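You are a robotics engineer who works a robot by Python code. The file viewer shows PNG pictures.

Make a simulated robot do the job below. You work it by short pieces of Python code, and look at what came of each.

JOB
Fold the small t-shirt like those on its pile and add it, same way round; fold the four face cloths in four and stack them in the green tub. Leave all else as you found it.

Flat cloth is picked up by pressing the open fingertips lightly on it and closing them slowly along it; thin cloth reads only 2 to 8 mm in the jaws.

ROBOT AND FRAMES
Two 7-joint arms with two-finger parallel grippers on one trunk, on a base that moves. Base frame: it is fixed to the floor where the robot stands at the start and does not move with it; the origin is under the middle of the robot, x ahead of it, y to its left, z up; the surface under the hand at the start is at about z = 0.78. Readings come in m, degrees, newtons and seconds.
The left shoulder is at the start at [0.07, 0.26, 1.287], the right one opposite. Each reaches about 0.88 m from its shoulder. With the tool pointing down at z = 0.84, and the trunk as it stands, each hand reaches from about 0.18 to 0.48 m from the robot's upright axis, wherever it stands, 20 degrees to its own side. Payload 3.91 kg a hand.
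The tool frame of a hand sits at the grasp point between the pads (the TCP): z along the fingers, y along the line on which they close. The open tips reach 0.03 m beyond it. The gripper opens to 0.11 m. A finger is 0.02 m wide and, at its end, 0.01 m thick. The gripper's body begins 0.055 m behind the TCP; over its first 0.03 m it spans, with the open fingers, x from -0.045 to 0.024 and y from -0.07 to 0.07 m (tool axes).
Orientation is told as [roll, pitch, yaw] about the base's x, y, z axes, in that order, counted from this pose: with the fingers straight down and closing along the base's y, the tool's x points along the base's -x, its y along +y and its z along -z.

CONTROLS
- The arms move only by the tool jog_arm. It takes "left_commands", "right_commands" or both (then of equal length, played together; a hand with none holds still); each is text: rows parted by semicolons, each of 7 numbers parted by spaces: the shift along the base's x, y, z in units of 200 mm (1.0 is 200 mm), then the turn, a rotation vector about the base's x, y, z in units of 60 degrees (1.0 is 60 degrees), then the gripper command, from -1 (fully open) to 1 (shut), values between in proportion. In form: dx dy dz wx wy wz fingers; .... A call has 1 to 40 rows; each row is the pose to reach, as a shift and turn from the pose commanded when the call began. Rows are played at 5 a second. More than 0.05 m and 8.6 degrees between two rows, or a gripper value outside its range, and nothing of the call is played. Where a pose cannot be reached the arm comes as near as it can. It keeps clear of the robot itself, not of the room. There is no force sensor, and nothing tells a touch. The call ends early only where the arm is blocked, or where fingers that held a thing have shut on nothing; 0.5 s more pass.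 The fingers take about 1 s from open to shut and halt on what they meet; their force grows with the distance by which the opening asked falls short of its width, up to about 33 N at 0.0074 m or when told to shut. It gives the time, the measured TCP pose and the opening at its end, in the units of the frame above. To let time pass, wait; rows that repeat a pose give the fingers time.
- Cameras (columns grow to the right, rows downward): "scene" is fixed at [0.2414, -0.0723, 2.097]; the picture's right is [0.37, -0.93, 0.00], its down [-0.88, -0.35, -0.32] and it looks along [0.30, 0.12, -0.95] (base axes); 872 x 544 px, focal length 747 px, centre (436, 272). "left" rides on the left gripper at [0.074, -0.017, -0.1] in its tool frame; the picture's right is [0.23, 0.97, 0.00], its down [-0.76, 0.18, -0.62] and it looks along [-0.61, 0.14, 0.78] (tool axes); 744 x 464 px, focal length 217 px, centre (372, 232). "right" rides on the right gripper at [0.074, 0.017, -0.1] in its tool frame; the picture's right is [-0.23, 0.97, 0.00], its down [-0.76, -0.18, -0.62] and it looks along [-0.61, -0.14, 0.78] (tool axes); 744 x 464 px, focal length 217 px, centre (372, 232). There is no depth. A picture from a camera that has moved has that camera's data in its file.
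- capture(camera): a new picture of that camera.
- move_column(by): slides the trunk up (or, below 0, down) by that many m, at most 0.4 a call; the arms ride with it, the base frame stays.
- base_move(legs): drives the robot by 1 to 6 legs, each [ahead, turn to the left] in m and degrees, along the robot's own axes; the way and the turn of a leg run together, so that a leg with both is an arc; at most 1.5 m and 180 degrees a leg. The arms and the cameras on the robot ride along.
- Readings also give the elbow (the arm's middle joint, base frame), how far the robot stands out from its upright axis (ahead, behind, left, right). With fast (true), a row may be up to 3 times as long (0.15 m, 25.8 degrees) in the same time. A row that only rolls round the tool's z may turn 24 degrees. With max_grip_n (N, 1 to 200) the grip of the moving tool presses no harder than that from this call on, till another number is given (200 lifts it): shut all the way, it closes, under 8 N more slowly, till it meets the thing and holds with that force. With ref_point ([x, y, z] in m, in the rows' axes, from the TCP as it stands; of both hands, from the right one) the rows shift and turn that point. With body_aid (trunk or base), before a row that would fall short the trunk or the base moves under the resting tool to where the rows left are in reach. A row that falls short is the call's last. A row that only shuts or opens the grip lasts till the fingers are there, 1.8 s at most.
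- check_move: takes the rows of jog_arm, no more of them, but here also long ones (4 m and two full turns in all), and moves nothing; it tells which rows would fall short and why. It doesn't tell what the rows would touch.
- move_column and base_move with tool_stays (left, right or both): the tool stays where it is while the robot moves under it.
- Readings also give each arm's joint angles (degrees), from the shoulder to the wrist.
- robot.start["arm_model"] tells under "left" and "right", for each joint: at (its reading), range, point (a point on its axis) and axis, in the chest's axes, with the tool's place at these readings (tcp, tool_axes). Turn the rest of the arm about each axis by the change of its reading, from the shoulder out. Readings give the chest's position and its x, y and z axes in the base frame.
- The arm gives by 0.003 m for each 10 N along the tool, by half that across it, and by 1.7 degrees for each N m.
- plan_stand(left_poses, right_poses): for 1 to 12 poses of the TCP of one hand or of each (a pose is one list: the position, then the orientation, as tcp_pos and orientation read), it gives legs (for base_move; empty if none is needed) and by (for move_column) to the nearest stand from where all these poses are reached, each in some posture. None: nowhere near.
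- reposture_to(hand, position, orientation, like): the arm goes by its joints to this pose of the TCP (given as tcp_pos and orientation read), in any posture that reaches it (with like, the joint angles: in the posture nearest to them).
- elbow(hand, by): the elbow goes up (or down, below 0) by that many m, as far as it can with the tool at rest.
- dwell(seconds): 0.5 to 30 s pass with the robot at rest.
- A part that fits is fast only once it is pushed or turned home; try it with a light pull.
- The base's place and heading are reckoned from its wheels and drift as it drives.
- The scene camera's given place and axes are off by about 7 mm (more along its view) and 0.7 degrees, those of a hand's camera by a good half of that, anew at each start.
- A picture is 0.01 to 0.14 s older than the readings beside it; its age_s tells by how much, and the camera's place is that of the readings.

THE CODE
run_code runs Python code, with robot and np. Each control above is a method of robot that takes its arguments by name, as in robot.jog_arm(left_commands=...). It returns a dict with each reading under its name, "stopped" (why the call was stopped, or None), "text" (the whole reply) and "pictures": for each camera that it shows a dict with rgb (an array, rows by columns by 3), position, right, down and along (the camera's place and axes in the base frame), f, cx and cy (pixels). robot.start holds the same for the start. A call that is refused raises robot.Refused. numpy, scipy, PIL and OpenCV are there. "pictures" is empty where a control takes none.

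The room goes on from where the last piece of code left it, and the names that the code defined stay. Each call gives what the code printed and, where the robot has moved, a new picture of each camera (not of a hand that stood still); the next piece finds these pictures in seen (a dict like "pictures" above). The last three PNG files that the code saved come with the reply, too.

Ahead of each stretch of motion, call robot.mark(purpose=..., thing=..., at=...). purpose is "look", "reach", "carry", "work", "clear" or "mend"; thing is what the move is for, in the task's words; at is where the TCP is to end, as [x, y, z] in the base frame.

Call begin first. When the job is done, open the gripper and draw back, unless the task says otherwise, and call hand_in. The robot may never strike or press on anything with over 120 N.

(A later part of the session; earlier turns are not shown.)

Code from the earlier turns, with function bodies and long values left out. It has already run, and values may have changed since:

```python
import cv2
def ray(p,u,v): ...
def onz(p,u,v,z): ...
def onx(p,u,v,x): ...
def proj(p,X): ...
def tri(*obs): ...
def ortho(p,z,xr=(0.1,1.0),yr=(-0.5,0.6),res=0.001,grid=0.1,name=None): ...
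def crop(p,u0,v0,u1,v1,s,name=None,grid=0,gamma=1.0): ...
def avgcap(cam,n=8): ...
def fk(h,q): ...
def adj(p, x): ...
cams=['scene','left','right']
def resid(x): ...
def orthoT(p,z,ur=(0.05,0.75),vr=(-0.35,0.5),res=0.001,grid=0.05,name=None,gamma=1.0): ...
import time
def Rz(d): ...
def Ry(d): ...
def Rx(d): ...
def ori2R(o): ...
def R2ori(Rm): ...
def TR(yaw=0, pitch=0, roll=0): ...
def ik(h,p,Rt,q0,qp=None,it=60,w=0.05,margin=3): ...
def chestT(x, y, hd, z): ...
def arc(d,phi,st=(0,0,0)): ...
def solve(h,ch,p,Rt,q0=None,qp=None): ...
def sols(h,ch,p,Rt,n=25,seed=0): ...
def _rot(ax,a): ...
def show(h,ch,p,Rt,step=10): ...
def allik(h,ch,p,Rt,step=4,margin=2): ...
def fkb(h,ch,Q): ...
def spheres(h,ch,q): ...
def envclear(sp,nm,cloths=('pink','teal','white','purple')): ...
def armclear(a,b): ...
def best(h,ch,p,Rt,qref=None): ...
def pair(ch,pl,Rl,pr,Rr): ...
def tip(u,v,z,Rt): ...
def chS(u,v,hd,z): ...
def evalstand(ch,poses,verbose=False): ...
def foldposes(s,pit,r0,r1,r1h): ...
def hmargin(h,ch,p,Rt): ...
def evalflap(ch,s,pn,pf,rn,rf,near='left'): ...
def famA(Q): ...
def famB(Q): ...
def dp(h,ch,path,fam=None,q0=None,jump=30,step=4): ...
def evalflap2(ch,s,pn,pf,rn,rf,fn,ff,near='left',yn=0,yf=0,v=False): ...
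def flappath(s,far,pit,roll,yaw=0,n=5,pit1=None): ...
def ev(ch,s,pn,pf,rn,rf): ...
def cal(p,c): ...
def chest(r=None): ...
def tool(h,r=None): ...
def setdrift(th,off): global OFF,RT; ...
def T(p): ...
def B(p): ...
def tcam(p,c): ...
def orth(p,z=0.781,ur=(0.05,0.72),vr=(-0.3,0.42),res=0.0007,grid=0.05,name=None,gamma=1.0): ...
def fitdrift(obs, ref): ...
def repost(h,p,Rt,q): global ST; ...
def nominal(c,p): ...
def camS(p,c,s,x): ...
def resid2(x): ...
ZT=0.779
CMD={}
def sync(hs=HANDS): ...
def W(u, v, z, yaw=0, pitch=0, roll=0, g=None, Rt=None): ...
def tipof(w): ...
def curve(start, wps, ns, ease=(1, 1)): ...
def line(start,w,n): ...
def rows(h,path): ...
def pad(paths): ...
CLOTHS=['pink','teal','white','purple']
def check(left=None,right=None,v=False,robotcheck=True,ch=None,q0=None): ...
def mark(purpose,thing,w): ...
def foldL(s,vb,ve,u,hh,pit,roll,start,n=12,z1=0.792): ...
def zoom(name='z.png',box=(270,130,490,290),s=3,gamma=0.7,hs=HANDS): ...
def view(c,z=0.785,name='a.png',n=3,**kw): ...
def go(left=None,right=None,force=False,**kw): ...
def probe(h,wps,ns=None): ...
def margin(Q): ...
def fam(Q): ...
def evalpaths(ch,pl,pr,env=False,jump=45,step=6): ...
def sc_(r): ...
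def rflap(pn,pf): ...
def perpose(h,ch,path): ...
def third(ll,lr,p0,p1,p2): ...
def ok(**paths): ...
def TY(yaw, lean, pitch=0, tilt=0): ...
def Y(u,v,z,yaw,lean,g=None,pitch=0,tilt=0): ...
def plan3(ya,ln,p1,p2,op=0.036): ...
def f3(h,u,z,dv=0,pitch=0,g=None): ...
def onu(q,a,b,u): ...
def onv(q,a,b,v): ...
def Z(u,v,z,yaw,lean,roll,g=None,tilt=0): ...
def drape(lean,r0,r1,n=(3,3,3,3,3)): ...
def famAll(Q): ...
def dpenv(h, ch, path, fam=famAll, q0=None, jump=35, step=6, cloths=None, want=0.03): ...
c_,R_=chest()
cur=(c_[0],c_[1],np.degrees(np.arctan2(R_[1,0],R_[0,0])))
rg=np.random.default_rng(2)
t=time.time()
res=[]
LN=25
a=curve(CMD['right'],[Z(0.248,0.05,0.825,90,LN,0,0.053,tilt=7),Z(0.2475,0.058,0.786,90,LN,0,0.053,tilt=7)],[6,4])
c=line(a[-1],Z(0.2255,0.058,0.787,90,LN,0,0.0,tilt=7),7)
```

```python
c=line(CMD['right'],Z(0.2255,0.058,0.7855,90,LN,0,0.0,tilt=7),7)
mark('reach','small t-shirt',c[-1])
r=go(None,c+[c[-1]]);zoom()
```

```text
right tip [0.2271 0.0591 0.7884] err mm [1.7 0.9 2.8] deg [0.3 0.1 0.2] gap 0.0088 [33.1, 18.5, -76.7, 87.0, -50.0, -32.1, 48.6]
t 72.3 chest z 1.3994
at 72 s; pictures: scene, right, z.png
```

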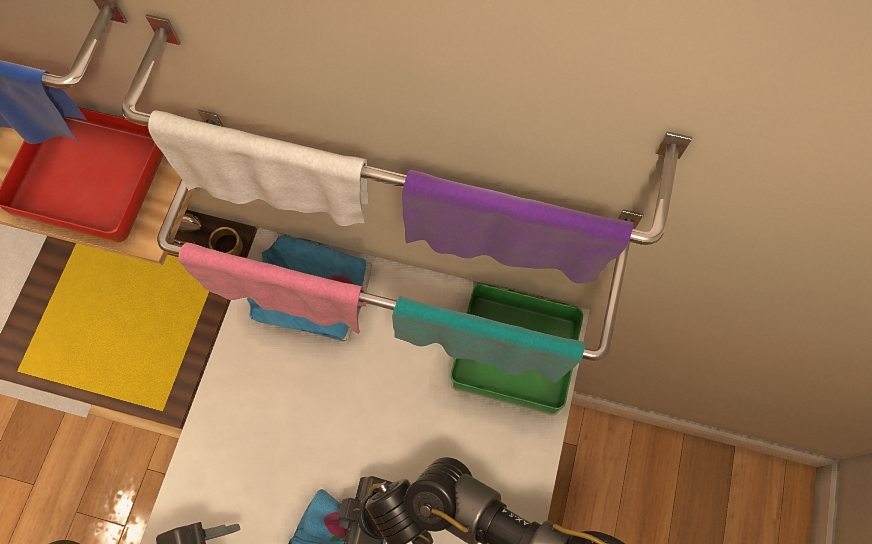

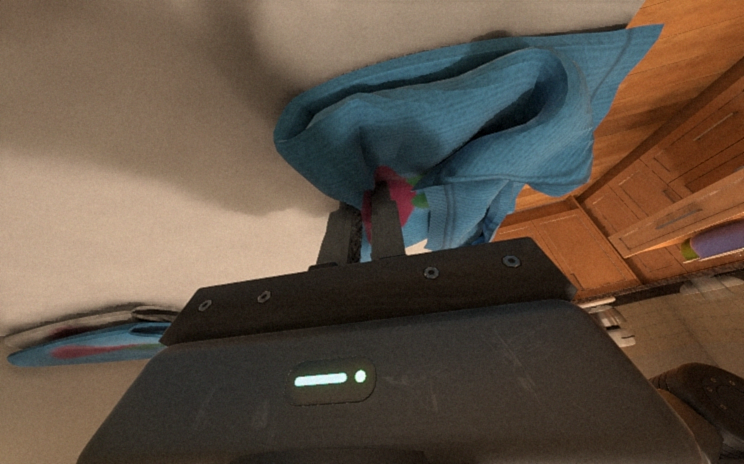

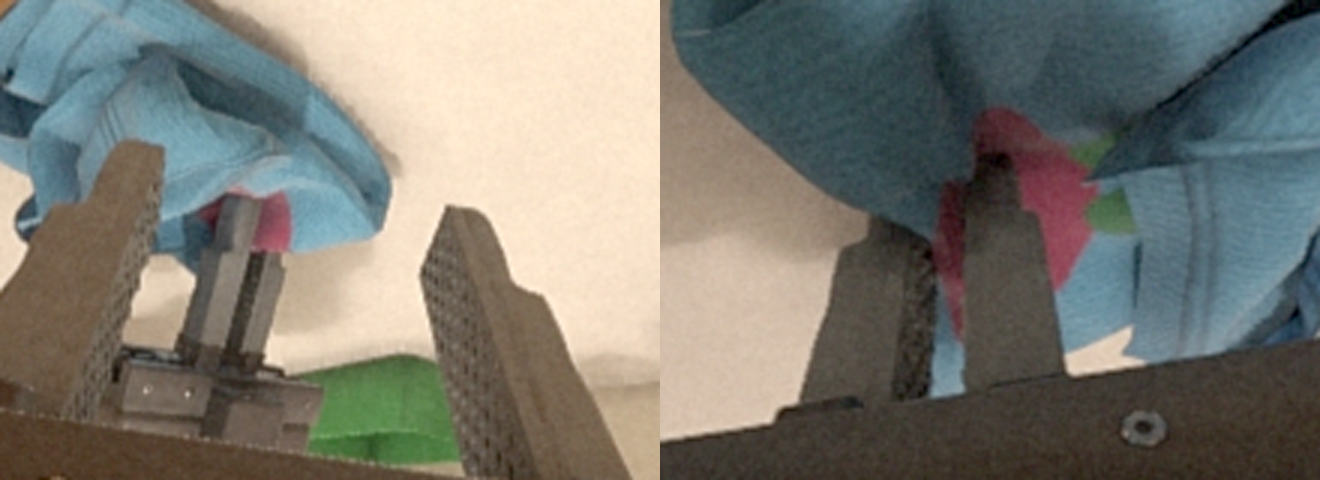

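```python
def H(u,v,z,yaw,roll,g=None,lean=25): return W(u,v,z,g=g,Rt=Rz(yaw)@Rx(roll)@TY(0,lean))
l1=curve(CMD['right'],[H(0.24,0.058,0.86,90,5),H(0.265,0.062,0.94,85,10),H(0.29,0.075,0.995,65,25)],[5,4,5])
_=check(None,l1,robotcheck=False)
mark('carry','small t-shirt',Z(0.593,0.195,0.83,0,25,35))
r=go(None,l1);zoom()
```

```text
right 14 rows, step 0.023 6.8 margin 24 env (0.062, 'teal', 'j5', 13) end [  86.   20. -122.  111.  -24.   -9.  124.]
arms (0.139, 'finger', 'body', 0)
right tip [0.2899 0.0748 0.9952] err mm [-0.  -0.2  0.3] deg [-0.1  0.2  0. ] gap 0.0083 [54.6, 24.0, -71.7, 108.4, -67.4, -17.4, 111.2]
t 75.7 chest z 1.3994
at 76 s; pictures: scene, right, z.png
```

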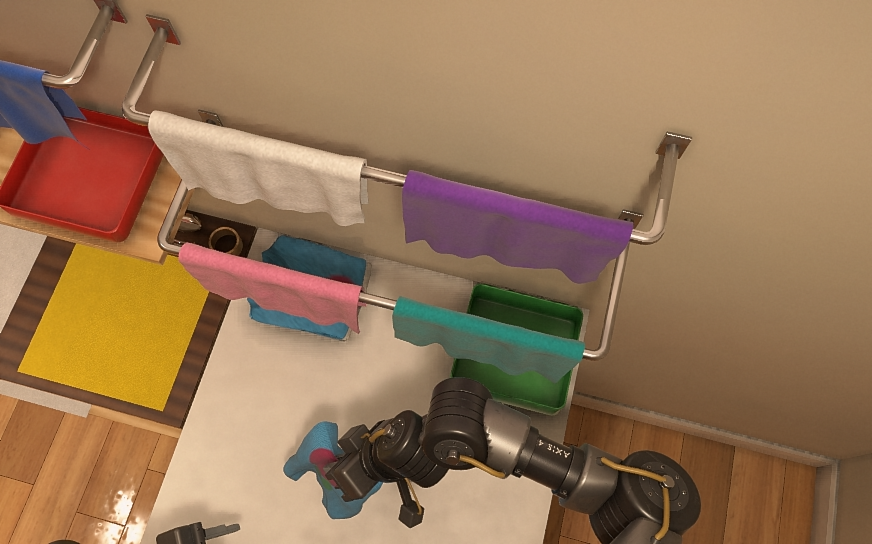

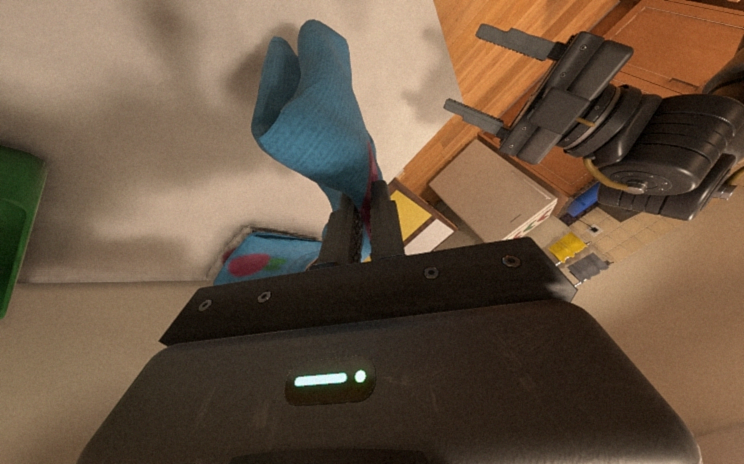

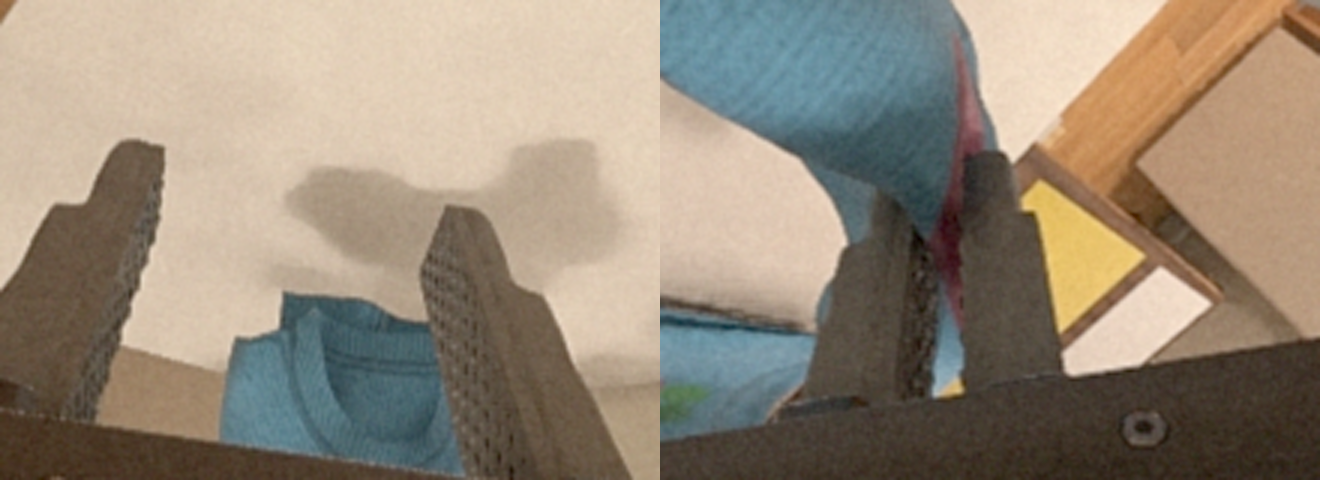

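```python
P6={c:avgcap(c,4) for c in cams};C6={c:tcam(P6[c],c) for c in cams}
crop(P6['left'],300,190,500,310,6,'a.png',grid=20,gamma=0.7)
crop(P6['scene'],260,400,420,544,7,'b.png',grid=20,gamma=0.7)
crop(P6['right'],230,0,430,260,4,'c.png',grid=20,gamma=0.6)
```

```text
at 76 s; pictures: a.png, b.png, c.png
```

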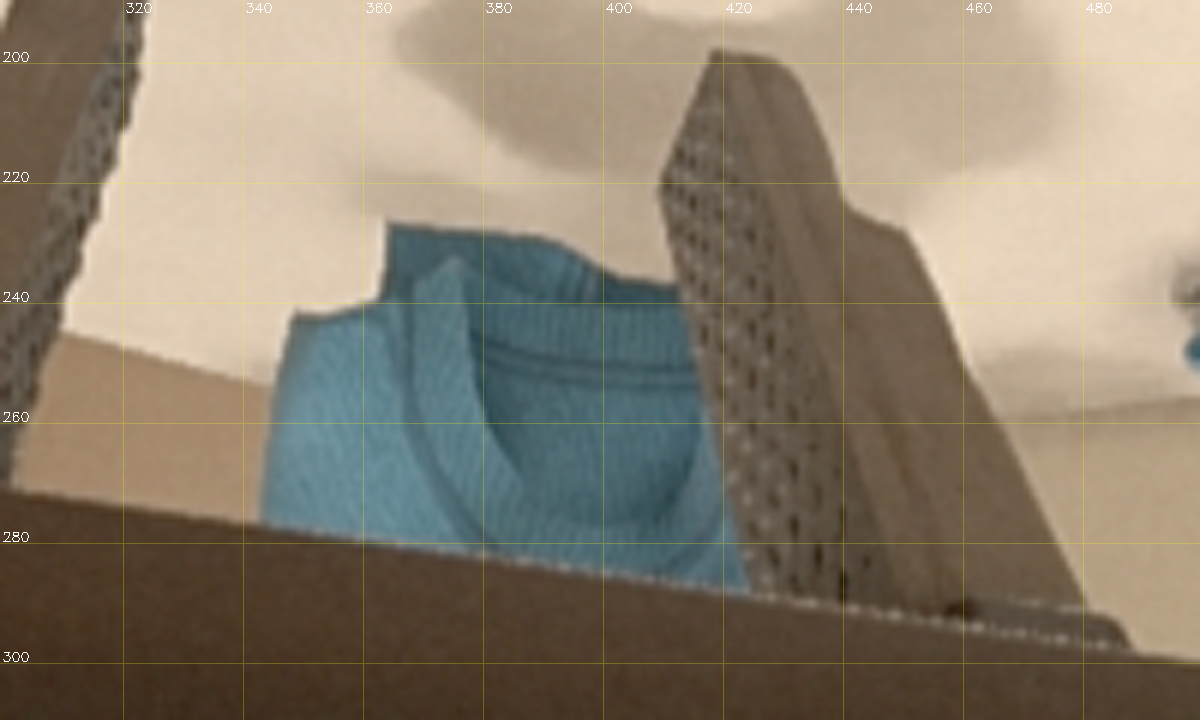

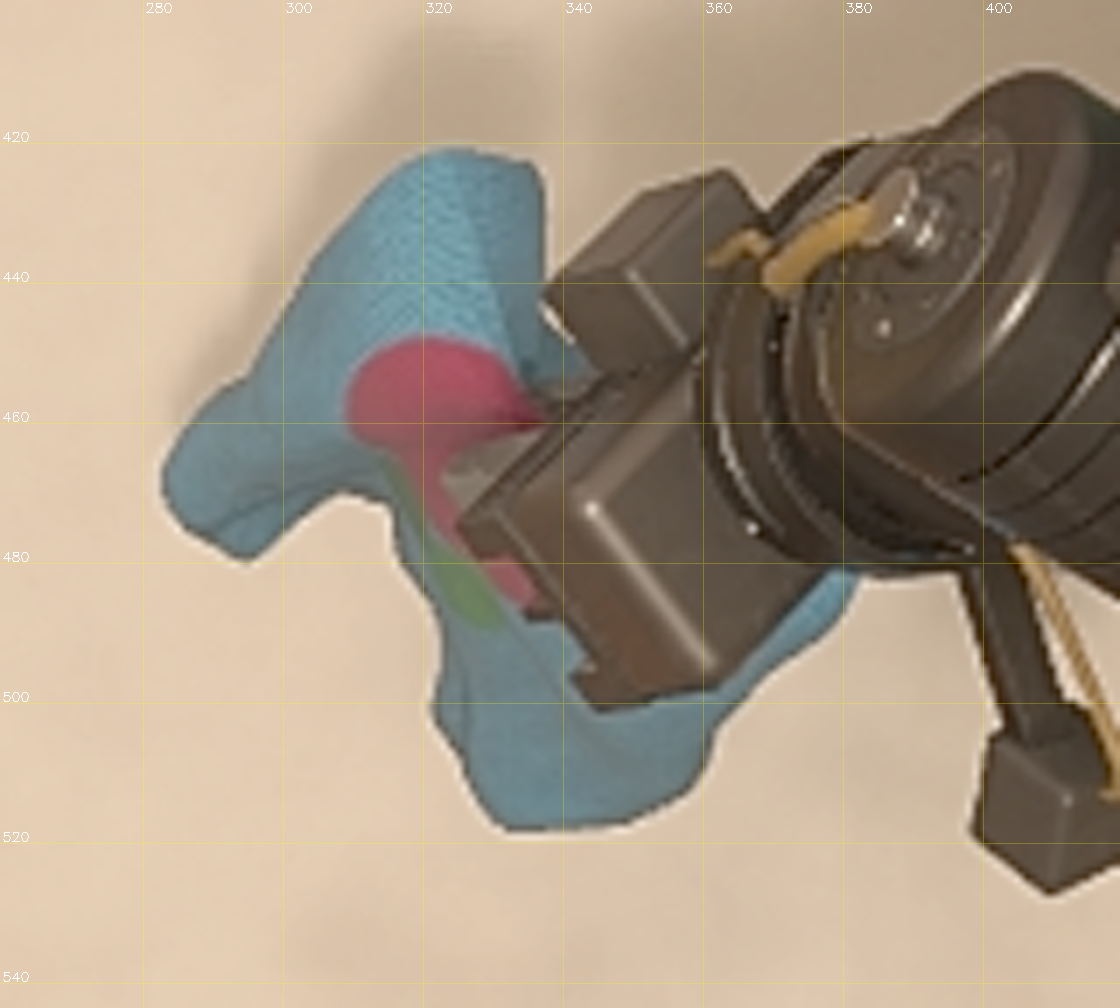

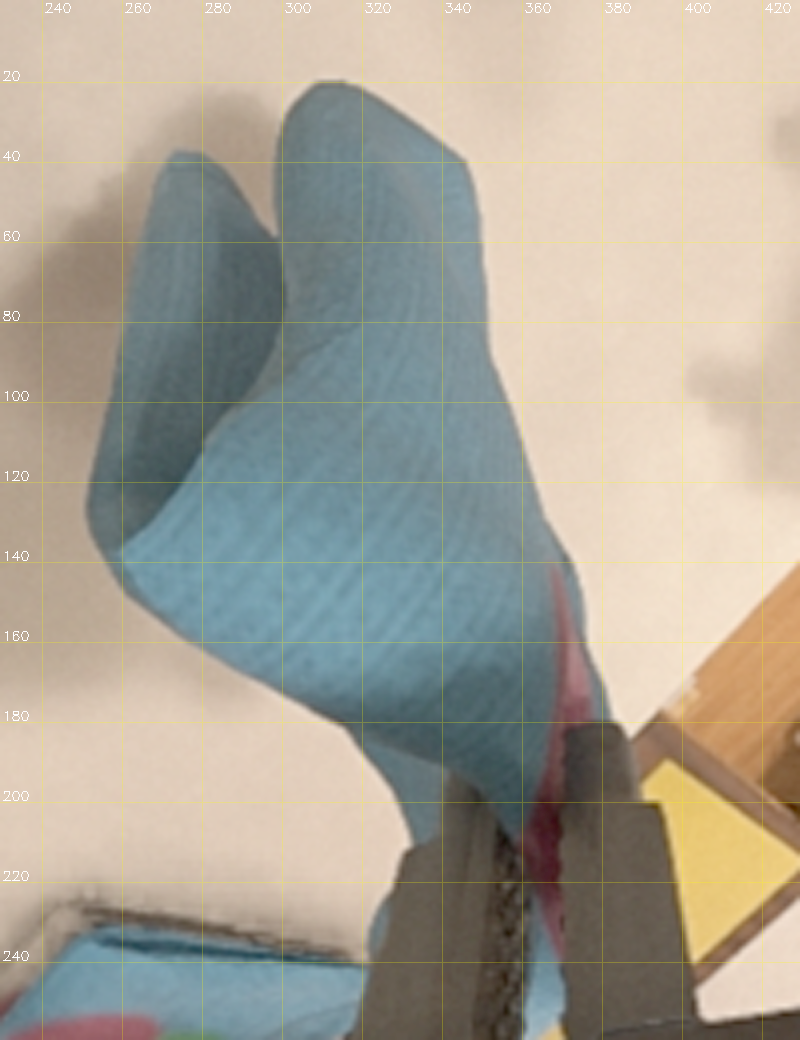

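```python
print('shoulder',tri((C6['left'],348,242),(C6['right'],345,39)),tri((C6['left'],348,242),(C6['right'],305,22)))
print('hem',tri((C6['left'],364,226.5),(C6['right'],275,37)),tri((C6['left'],364,226.5),(C6['right'],268,45)))
print('collar tip',tri((C6['left'],375.5,232.5),(C6['scene'],321,501)))
print('fold corner',tri((C6['right'],253,138),(C6['scene'],380,484)))
for uv in ((364,226.5),(375.5,232.5),(410,237)):
    print(uv,[onu(C6['left'],*uv,u).round(3).tolist() for u in (0.24,0.27,0.3)])
```

```text
shoulder (array([0.2185, 0.0681, 0.8658]), [0.0047, 0.0047]) (array([0.2353, 0.042 , 0.8558]), [0.0028, 0.0028])
hem (array([0.2611, 0.0419, 0.8226]), [0.0012, 0.0012]) (array([0.2677, 0.0389, 0.8208]), [0.0044, 0.0044])
collar tip (array([0.2396, 0.0948, 0.8512]), [0.0034, 0.0034])
fold corner (array([ 0.2875, -0.0025,  1.0006]), [0.004, 0.004])
(364, 226.5) [[0.24, 0.065, 0.835], [0.27, 0.03, 0.816], [0.3, -0.006, 0.798]]
(375.5, 232.5) [[0.24, 0.089, 0.849], [0.27, 0.058, 0.833], [0.3, 0.027, 0.817]]
(410, 237) [[0.24, 0.146, 0.867], [0.27, 0.123, 0.854], [0.3, 0.101, 0.84]]
at 76 s; pictures: none, as the robot has not moved
```

```python
c_,R_=chest();cur=(c_[0],c_[1],np.degrees(np.arctan2(R_[1,0],R_[0,0])))
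t1=curve(CMD['right'],[H(0.35,0.085,0.99,40,60),H(0.42,0.085,0.98,10,88)],[7,7])
lw=curve(CMD['left'],[Y(0.25,0.31,0.92,-8,55,0.11)],[14])
Qs=check(lw,t1)
def inpath(start):
    return curve(start,[H(0.54,0.085,0.972,0,92),H(0.588,0.11,0.99,0,92),H(0.593,0.22,0.998,0,92),H(0.593,0.33,0.998,0,92)],[5,3,4,5])
def drp(start):
    return curve(start,[H(0.593,0.315,0.972,0,85),H(0.593,0.272,0.93,0,68),H(0.593,0.228,0.88,0,42),H(0.593,0.19,0.835,0,18)],[3,4,4,5])
for z in (1.30,1.25,1.21):
  for d,turn in ((0,10),(0.03,10),(0.03,16),(0.06,10)):
    u,v,hd=arc(d,turn,cur);ch=chS(u,v,hd,z);p=inpath(t1[-1]);p=[t1[-1]]+p+drp(p[-1])
    Q,m,e=dpenv('right',ch,p,jump=35,step=4)
    Ql,ml,el=dpenv('left',ch,lw[-1:])
    if Q is None:print(z,d,turn,'none',m);continue
    print(z,d,turn,round(m),round(e,3),min(envclear(*spheres('right',ch,q))+(i,) for i,q in enumerate(Q)),Q[0].round(0),Q[17].round(0),Q[-1].round(0),'L',round(ml),round(el,3))
```

```text
left 14 rows, step 0.016 5.7 margin 16 env (0.13, 'table', 'cam', 12) end [-19.  35. -22. 120.  -3. -34.  28.]
right 14 rows, step 0.012 8.1 margin 20 env (0.015, 'teal', 'j5', 5) end [ 23.  27. -55.  83. -10.  19. 120.]
arms (0.192, 'body', 'finger', 0)
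every row is in reach
1.3 0 10 11 -0.038 (-0.036, 'teal', 'j5', 28) [  3.  15.  -0. 107. -51.  -3. 114.] [ 42.  -9.  -6.  43. -32.   4.  86.] [ 44.  -1. -29.  54. -23. -61.  78.] L 13 0.214
1.3 0.03 10 19 -0.038 (-0.043, 'teal', 'j5', 29) [ -1.  13.   2. 112. -53.  -4. 114.] [ 36.  -3. -23.  57. -21.   3. 102.] [ 41.   3. -34.  63. -31. -64.  90.] L 9 0.213
1.3 0.03 16 23 -0.038 (-0.041, 'teal', 'j5', 29) [ -6.  11.  13. 116. -58.  -3. 114.] [ 31.   1. -16.  67. -22.  -1. 102.] [ 38.  10. -30.  71. -38. -66.  98.] L 13 0.213
1.3 0.06 10 20 -0.038 (-0.043, 'teal', 'j5', 29) [ -6.  13.   3. 116. -53.  -4. 114.] [ 32.  -1. -28.  67. -17.  -0. 106.] [ 38.   5. -35.  71. -37. -67.  98.] L 6 0.213
1.25 0 10 20 -0.038 (-0.042, 'teal', 'j5', 29) [  7.  24. -10. 115. -40.  -6. 126.] [ 43.  -1. -28.  57. -19.   1. 110.] [ 47.   1. -28.  59. -36. -67.  90.] L 6 0.213
1.25 0.03 10 20 -0.038 (-0.042, 'teal', 'j5', 29) [  8.  39. -30. 121. -17.  -5. 130.] [ 37.  -3. -23.  66. -21.  -5. 106.] [ 44.   3. -30.  67. -46. -70. 102.] L 2 0.213
1.25 0.03 16 19 -0.038 (-0.039, 'teal', 'j5', 30) [  0.  45. -26. 125. -10.  -5. 130.] [ 32.   2. -16.  75. -23.  -9. 106.] [ 40.   8. -22.  75. -53. -74. 106.] L 6 0.213
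1.25 0.06 10 19 -0.038 (-0.041, 'teal', 'j5', 30) [ 13.  48. -49. 125.   0.  -7. 130.] [ 33.   0. -28.  75. -17.  -8. 110.] [ 41.   4. -30.  74. -54. -73. 110.] L -1 -1
1.21 0 10 21 -0.038 (-0.041, 'teal', 'j5', 29) [ 19.  43. -36. 121. -15.  -8. 138.] [ 44.  -2. -24.  63. -22.  -5. 110.] [ 51.   1. -27.  61. -50. -70. 102.] L 2 0.213
1.21 0.03 10 18 -0.038 (-0.04, 'teal', 'j5', 30) [ 25.  51. -54. 126.   1. -10. 138.] [ 39.  -2. -24.  72. -22. -10. 110.] [ 47.   1. -25.  69. -59. -74. 110.] L -1 -1
1.21 0.03 16 14 -0.038 (-0.033, 'pink', 'j6', 29) [ -0.  15.  15. 130. -61. -11. 134.] [ 33.  -1. -11.  80. -27. -16. 106.] [ 39.   2. -10.  78. -59. -83. 102.] L 1 0.213
1.21 0.06 10 13 -0.038 (-0.035, 'pink', 'j6', 29) [  4.  36. -21. 131. -26. -12. 134.] [ 34.  -1. -24.  80. -21. -14. 110.] [ 41.  -1. -18.  77. -64. -82. 110.] L -1 -1
at 76 s; pictures: scene
```

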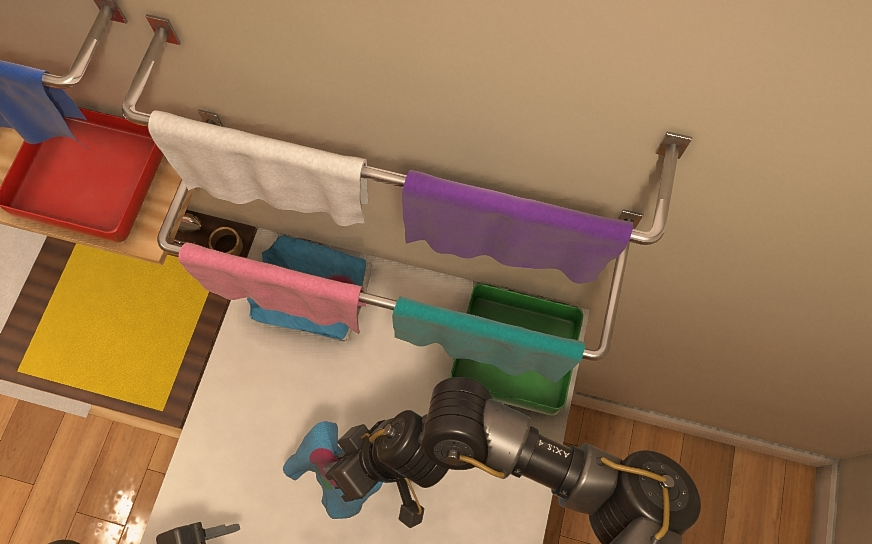

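```python
lw=curve(CMD['left'],[Y(0.28,0.32,0.905,-8,55,0.11)],[14])
mark('carry','small t-shirt',Z(0.593,0.19,0.835,0,25,35))
r=go(lw,t1)
ST=robot.move_column(by=-0.10,tool_stays='both');print(ST['stopped'],ST['left_joint angles'],ST['right_joint angles'])
ST=robot.base_move(legs=[[0.03,14]],tool_stays='both');print(ST['text']);sync()
```

```text
left tip [0.2803 0.3206 0.9049] err mm [ 0.2  0.5 -0.1] deg [-0.1  0.   0.2] gap 0.1095 [-17.4, 11.7, 5.5, 113.2, -31.8, -34.9, 17.6]
right tip [0.4208 0.0849 0.9794] err mm [ 0.7 -0.  -0.6] deg [-0.1 -0.2 -0.1] gap 0.0078 [18.3, 22.7, -42.4, 82.3, -22.2, 17.4, 112.3]
t 79.5 chest z 1.3993
None [-12.6, 21.0, 5.0, 130.4, -46.0, -47.8, 44.8] [20.4, 26.9, -39.2, 100.6, -24.2, 3.5, 123.3]
clock: 84.4
left_tcp_pos: [0.2141, 0.3555, 0.9219]
left_orientation: [0.4, -55.0, -1.0]
left_finger_gap: 0.1095
left_joint angles: [-2.4, 15.9, -7.9, 125.5, -50.9, -50.6, 41.9]
left_elbow: [-0.213, 0.329, 0.934]
right_tcp_pos: [0.4024, 0.11, 0.9809]
right_orientation: [88.1, -0.9, -7.6]
right_finger_gap: 0.0078
right_joint angles: [0.2, 39.7, -27.7, 116.0, -12.8, 1.5, 123.8]
right_elbow: [0.273, -0.369, 1.0]
trunk travel left (down, up): [-0.81, 0.13]
robot x, y, heading: [-0.0828, -0.0183, 34.1]
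stands out: [0.52, 0.28, 0.42, 0.57]
chest position: [-0.0825, -0.0172, 1.3003]
chest axes: [[0.8303, 0.5573, 0.0], [-0.5573, 0.8303, 0.0002], [0.0001, -0.0001, 1.0]]
at 84 s; pictures: scene, right, left
```

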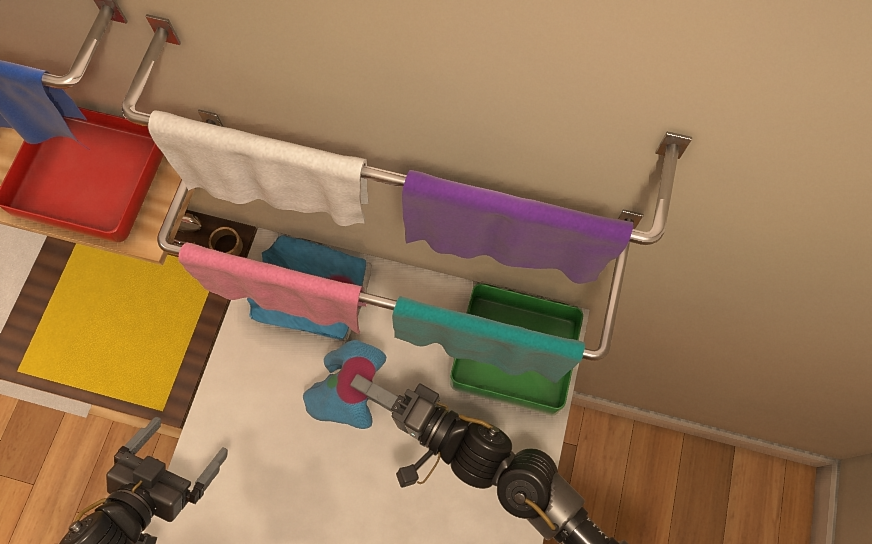

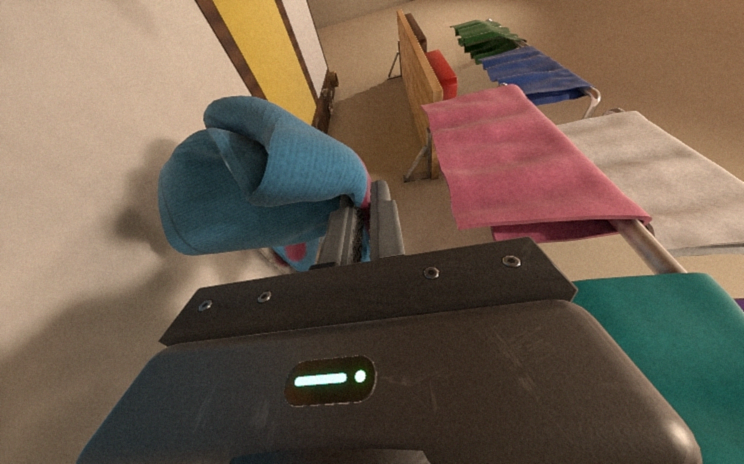

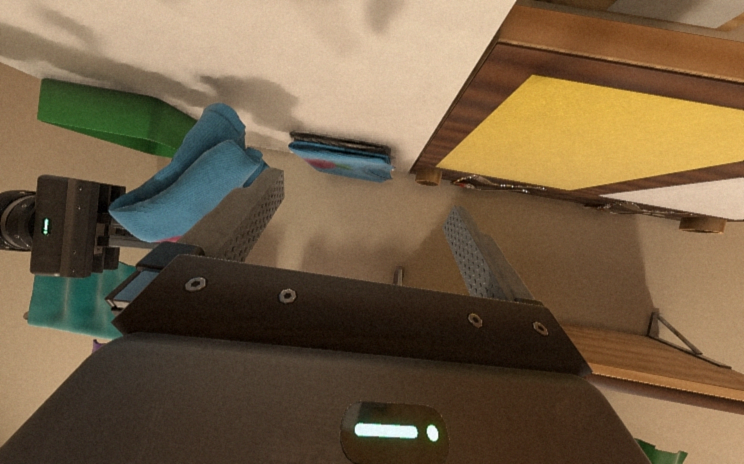

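```python
P7={c:avgcap(c,4) for c in cams};C7={c:tcam(P7[c],c) for c in cams}
def overlay(q,pts,col=(255,255,0),im=None):
    im=q['rgb'].copy() if im is None else im
    for X in pts:
        if (np.array(X)-q['position'])@q['along']>0.01:
            a,b=proj(q,X);cv2.circle(im,(int(round(a*16)),int(round(b*16))),16,col,-1,cv2.LINE_AA,4)
    return im
STAT=[(u,0.3794,0.779) for u in np.arange(0.092,0.70,0.05)]+[(0.689,v,0.779) for v in np.arange(-0.266,0.38,0.05)]+[(u,-0.266,0.779) for u in np.arange(0.092,0.70,0.05)]+[(0.5129,0.1503,0.8168),(0.5094,0.3244,0.8072),(0.4939,0.0769,1.1842),(0.4923,0.0284,1.1888),(0.4767,0.0869,1.0481),(0.5093,0.0806,1.089)]
crop(overlay(C7['left'],STAT),20,0,520,280,3,'a.png',grid=20,gamma=0.7)
crop(overlay(C7['right'],STAT),130,60,700,290,2.5,'b.png',grid=20,gamma=0.7)
pr,Rr=tool('right');pl,Rl=tool('left')
crop(overlay(C7['scene'],[pr+Rr@[a,0.004,0.03] for a in (-0.01,0.01)]+[pl+Rl@[a,b,0.03] for a in (-0.01,0.01) for b in (-0.055,0.055)]),120,310,440,480,4,'c.png',grid=20,gamma=0.7)
```

```text
at 88 s; pictures: a.png, b.png, c.png
```

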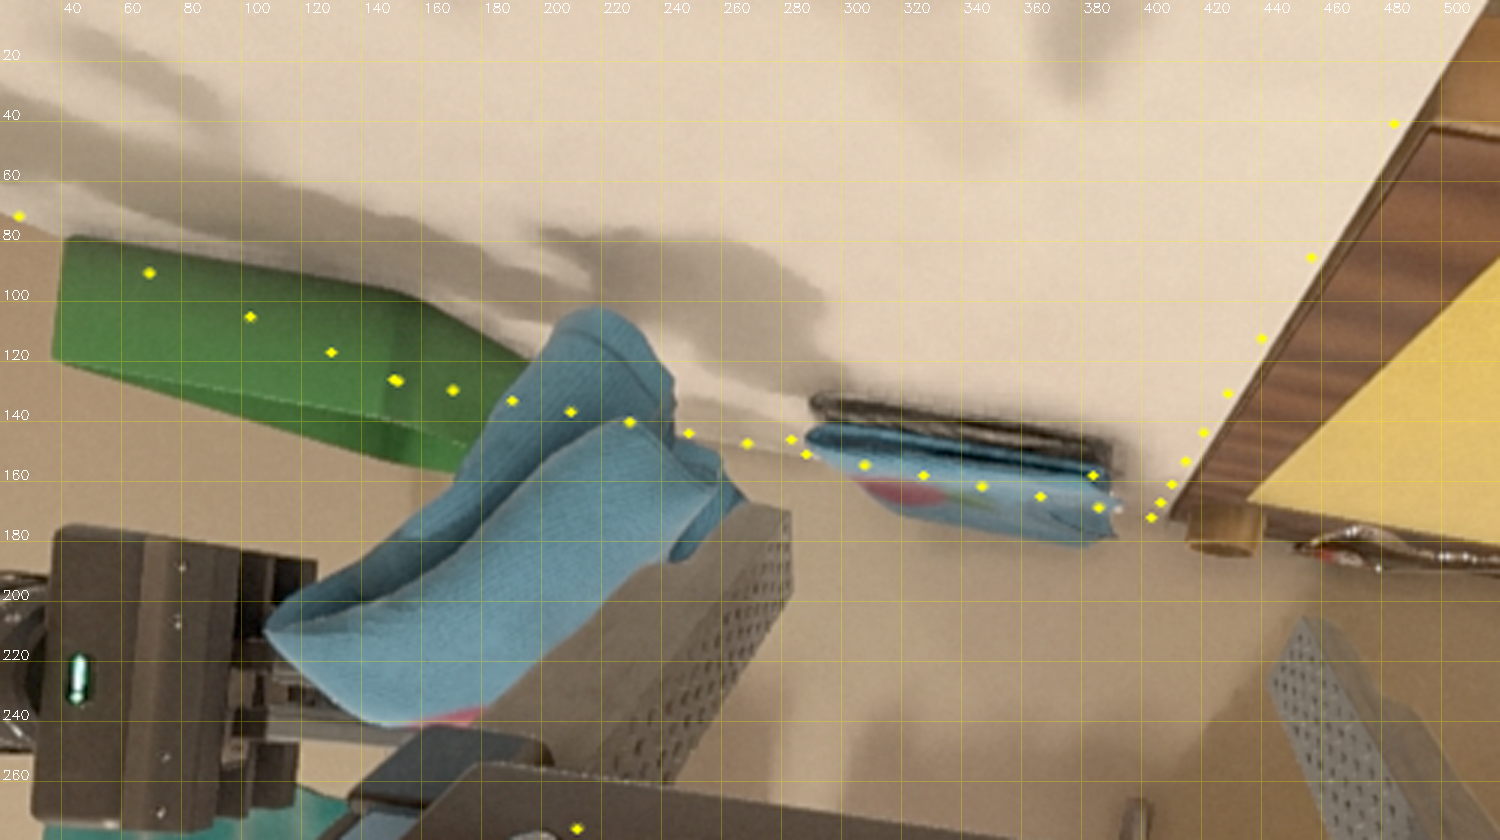

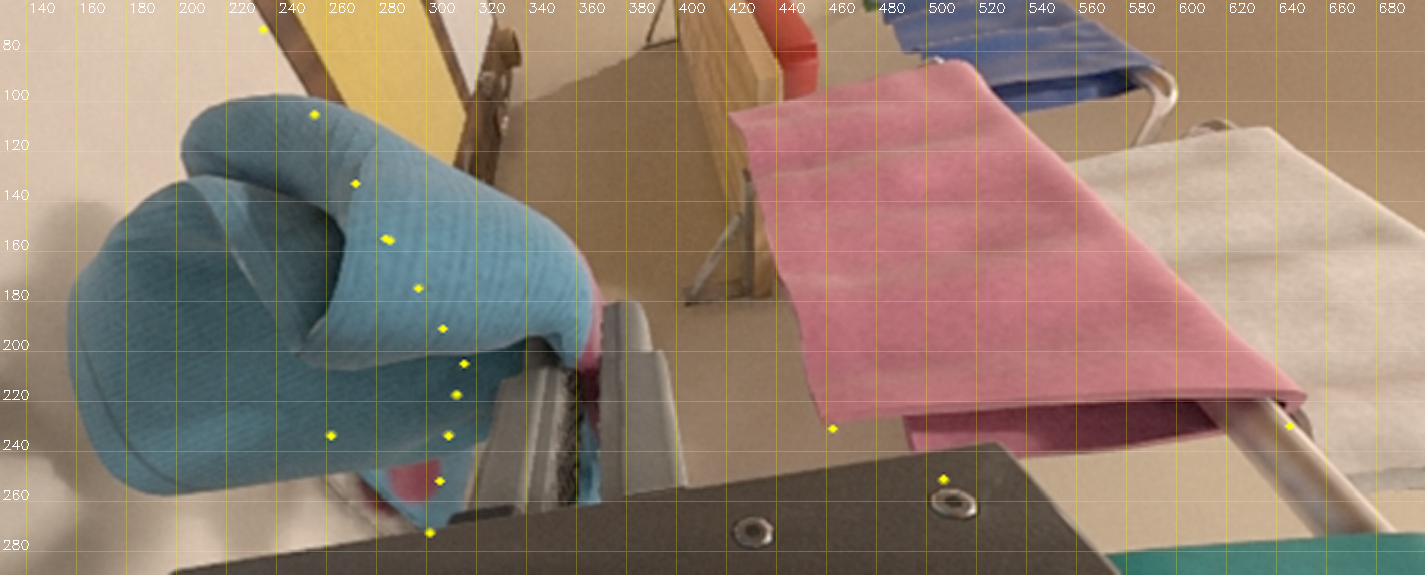

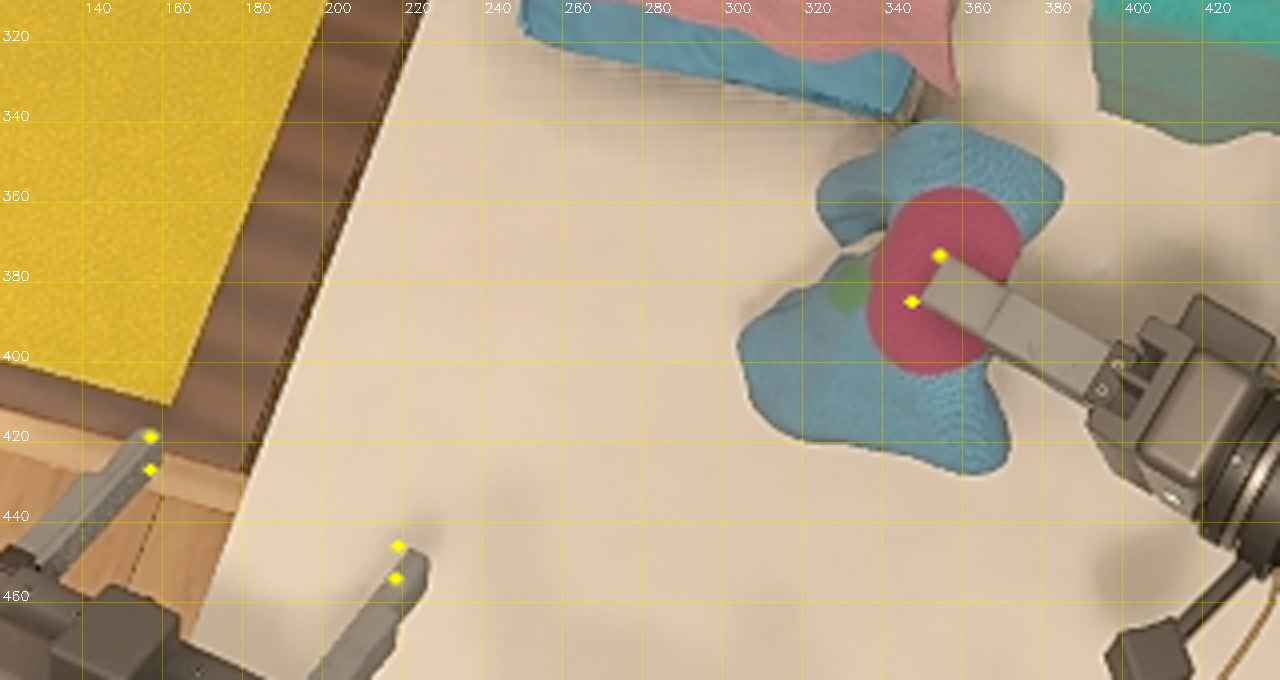

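```python
ob=[onz(C7['left'],409.5,172,0.779),onz(C7['left'],492,38,0.779),onz(C7['left'],288,146,0.8145)];print(ob)
# fingertips seen by the scene camera
t_r=pr+Rr@[0,0.004,0.03];t_l=pl+Rl@[0,-0.055,0.03]
s_r=onz(C7['scene'],353.3,379.3,t_r[2]+0.005);s_l=onz(C7['scene'],221,450.5,t_l[2]);print(t_r,s_r,t_l,s_l)
fitdrift([t_r[:2],t_l[:2],(0.689,ob[0][1]),ob[1][:2]],[s_r[:2],s_l[:2],(0.689,0.3794),(ob[1][0],0.3794)]);sync()
C7={c:tcam(P7[c],c) for c in cams}
for a,b in (((218,102),(160,175)),((218,102),(157,190)),((218,102),(162,225)),((243,125),(200,132)),((108,210),(250,201))): print(tri((C7['left'],*a),(C7['right'],*b)))
print(tipof(CMD['right']))
_=orth(C7['scene'],0.92,ur=(0.3,0.55),vr=(-0.05,0.25),res=0.0004,name='a.png',gamma=0.7)
```

```text
[array([0.68  , 0.3933, 0.779 ]), array([0.2889, 0.3832, 0.779 ]), array([0.5153, 0.1572, 0.8145])]
[0.4201 0.0871 0.9839] [0.4199 0.083  0.9889] [0.2724 0.2667 0.9045] [0.2729 0.2631 0.9045]
drift -0.9353977776506502 [-0.0047 -0.0021  0.    ] res 0.0030684562273780025
(array([0.3904, 0.117 , 0.8133]), [0.001, 0.001])
(array([0.3985, 0.109 , 0.8086]), [0.0005, 0.0005])
(array([0.4205, 0.0913, 0.7995]), [0.0006, 0.0006])
(array([0.3816, 0.1564, 0.8379]), [0.0017, 0.0017])
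(array([0.3627, 0.0321, 0.9519]), [0.0055, 0.0055])
[0.417  0.0806 0.9799]
at 88 s; pictures: a.png
```

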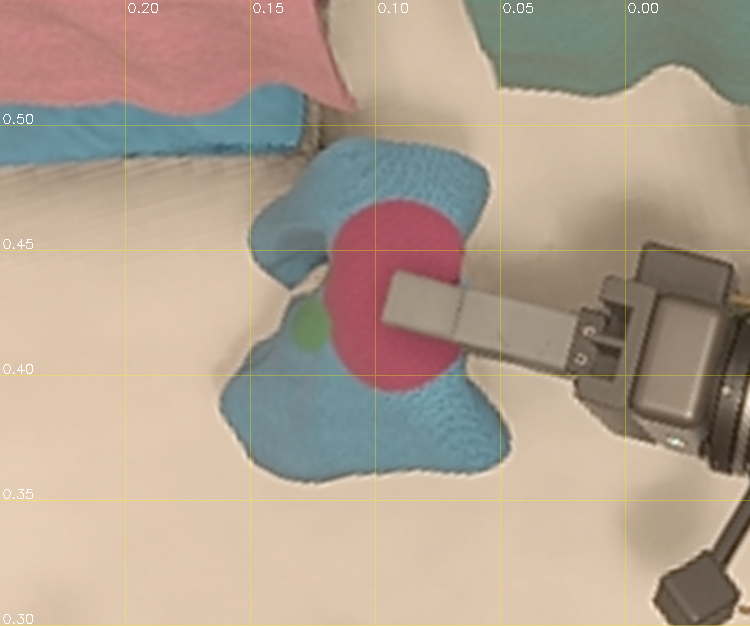

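```python
p=curve(CMD['right'],[H(0.53,0.072,0.975,1,92),H(0.588,0.085,1.005,0,95),H(0.593,0.19,1.014,0,96),H(0.593,0.322,1.014,0,96)],[5,4,4,6])
def drp(start):
    return curve(start,[H(0.593,0.305,0.992,0,92),H(0.593,0.255,0.95,0,80),H(0.593,0.20,0.897,0,60),H(0.593,0.153,0.845,0,40)],[3,4,4,5])
_=check(None,p+drp(p[-1]),robotcheck=False);ok(right=p+drp(p[-1]))
mark('carry','small t-shirt',drp(p[-1])[-1])
r=go(None,p)
pl_=avgcap('left',3);crop(pl_,230,90,450,280,5,'a.png',grid=20,gamma=0.7)
_=orth(tcam(avgcap('scene',2),'scene'),0.82,ur=(0.42,0.72),vr=(0.05,0.45),res=0.0004,name='b.png',gamma=0.7)
```

```text
right 35 rows, step 0.033 5.4 margin 28 env (-0.038, 'teal', 'fore', 34) end [ 47.  30. -65.  80. -27. -31. 132.]
arms (0.199, 'finger', 'cam', 18)
right tip [0.5928 0.3223 1.0142] err mm [-0.2  0.3  0.3] deg [-0.2  0.3  0.1] gap 0.0078 [36.0, 6.4, -34.9, 65.6, -9.2, 6.0, 117.3]
t 94.7 chest z 1.3002
at 95 s; pictures: scene, right, a.png, b.png
```

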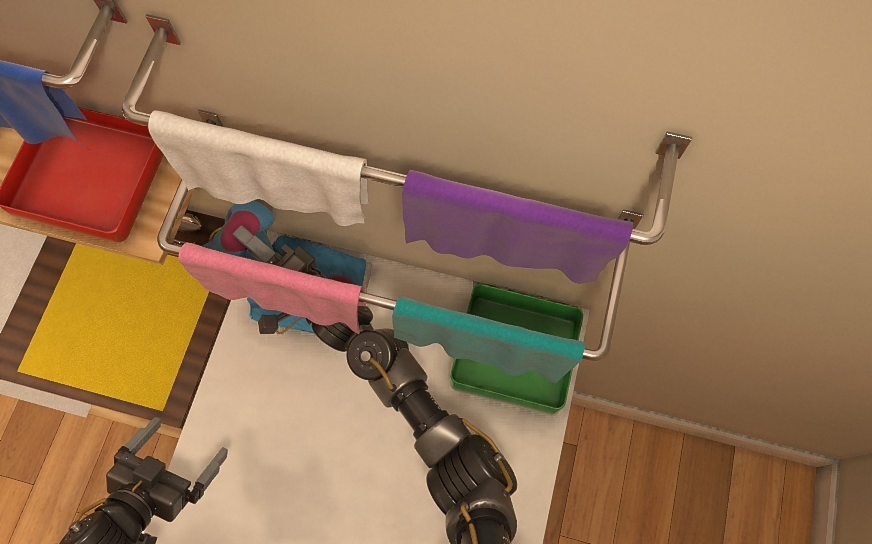

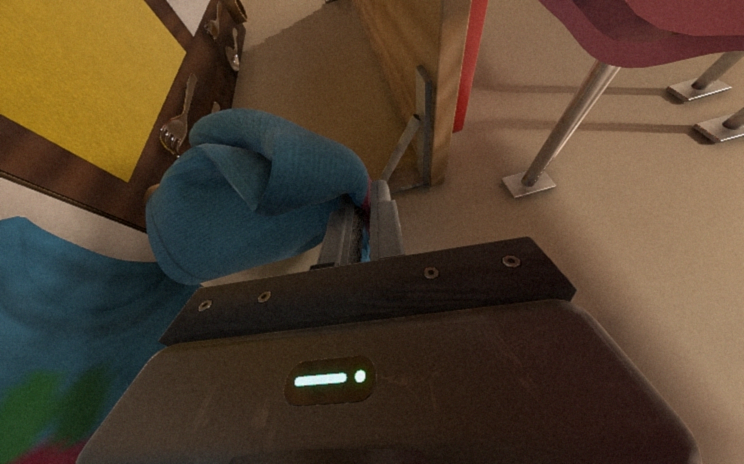

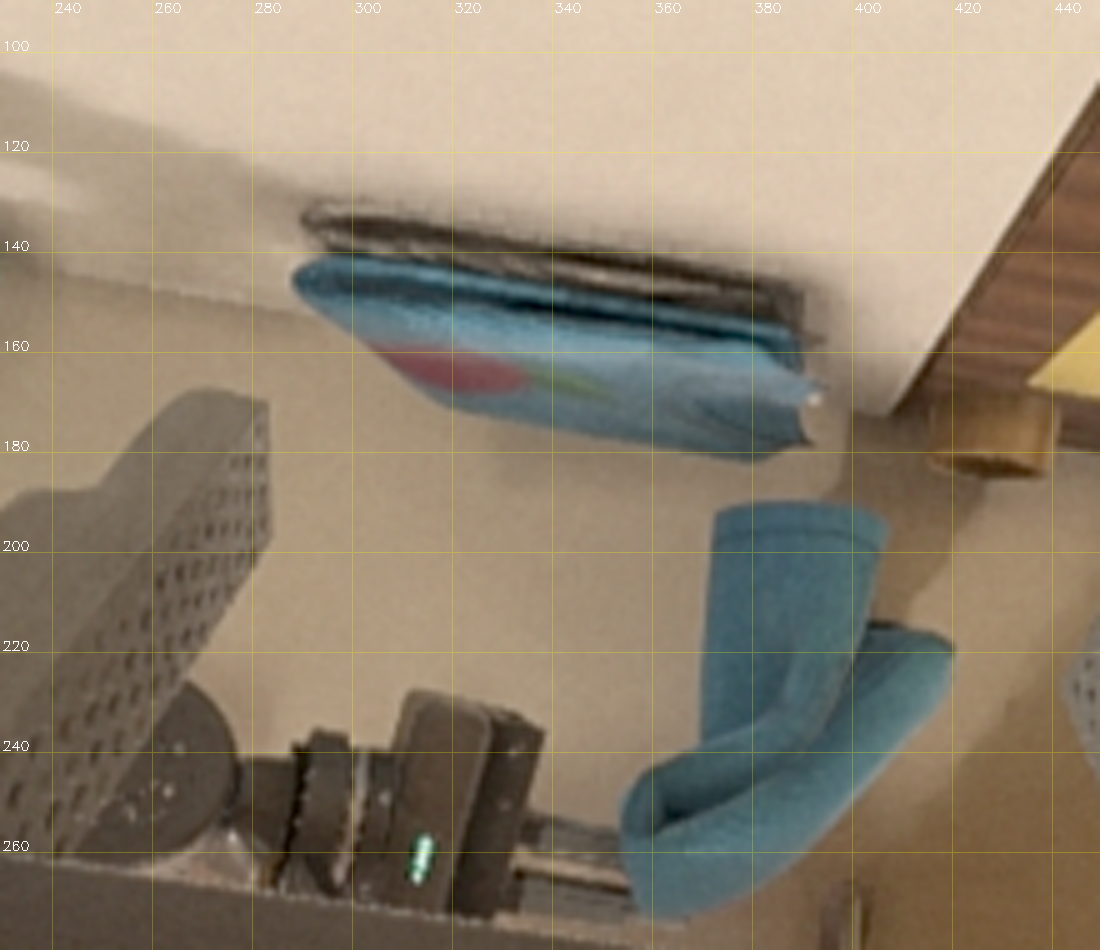

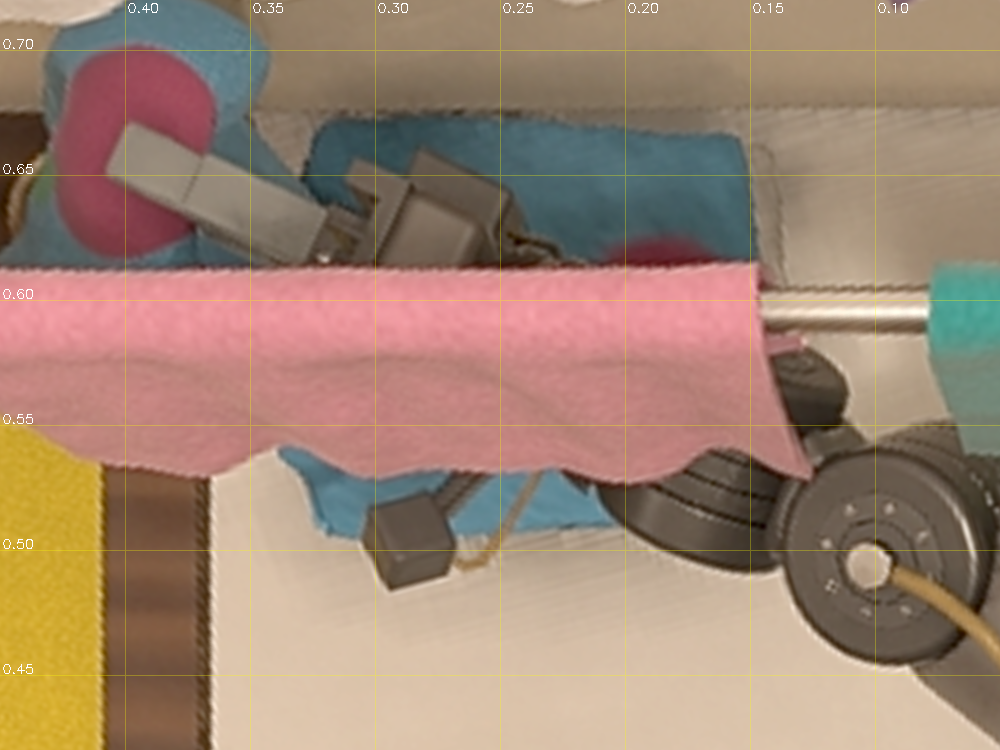

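```python
d_=curve(CMD['right'],[H(0.593,0.325,1.001,0,96),H(0.593,0.292,0.99,0,93),H(0.593,0.238,0.958,0,84),H(0.593,0.187,0.905,0,68),H(0.593,0.153,0.848,0,52)],[2,3,4,4,5])
_=check(None,d_,robotcheck=False)
r=go(None,d_)
pl_=avgcap('left',3);crop(pl_,230,90,450,280,5,'a.png',grid=20,gamma=0.7)
_=orth(tcam(avgcap('scene',2),'scene'),0.83,ur=(0.42,0.72),vr=(0.05,0.45),res=0.0004,name='b.png',gamma=0.7)
```

```text
right 18 rows, step 0.018 4.4 margin 29 env (-0.005, 'teal', 'j5', 15) end [ 39.  32. -58.  80. -18. -21. 126.]
arms (0.193, 'finger', 'cam', 1)
right tip [0.5928 0.1527 0.8483] err mm [-0.3 -0.2  0.3] deg [ 0.1  0.  -0.2] gap 0.0077 [32.1, 27.1, -42.9, 79.6, -24.3, -23.3, 116.4]
t 102.2 chest z 1.3003
at 103 s; pictures: scene, right, a.png, b.png
```

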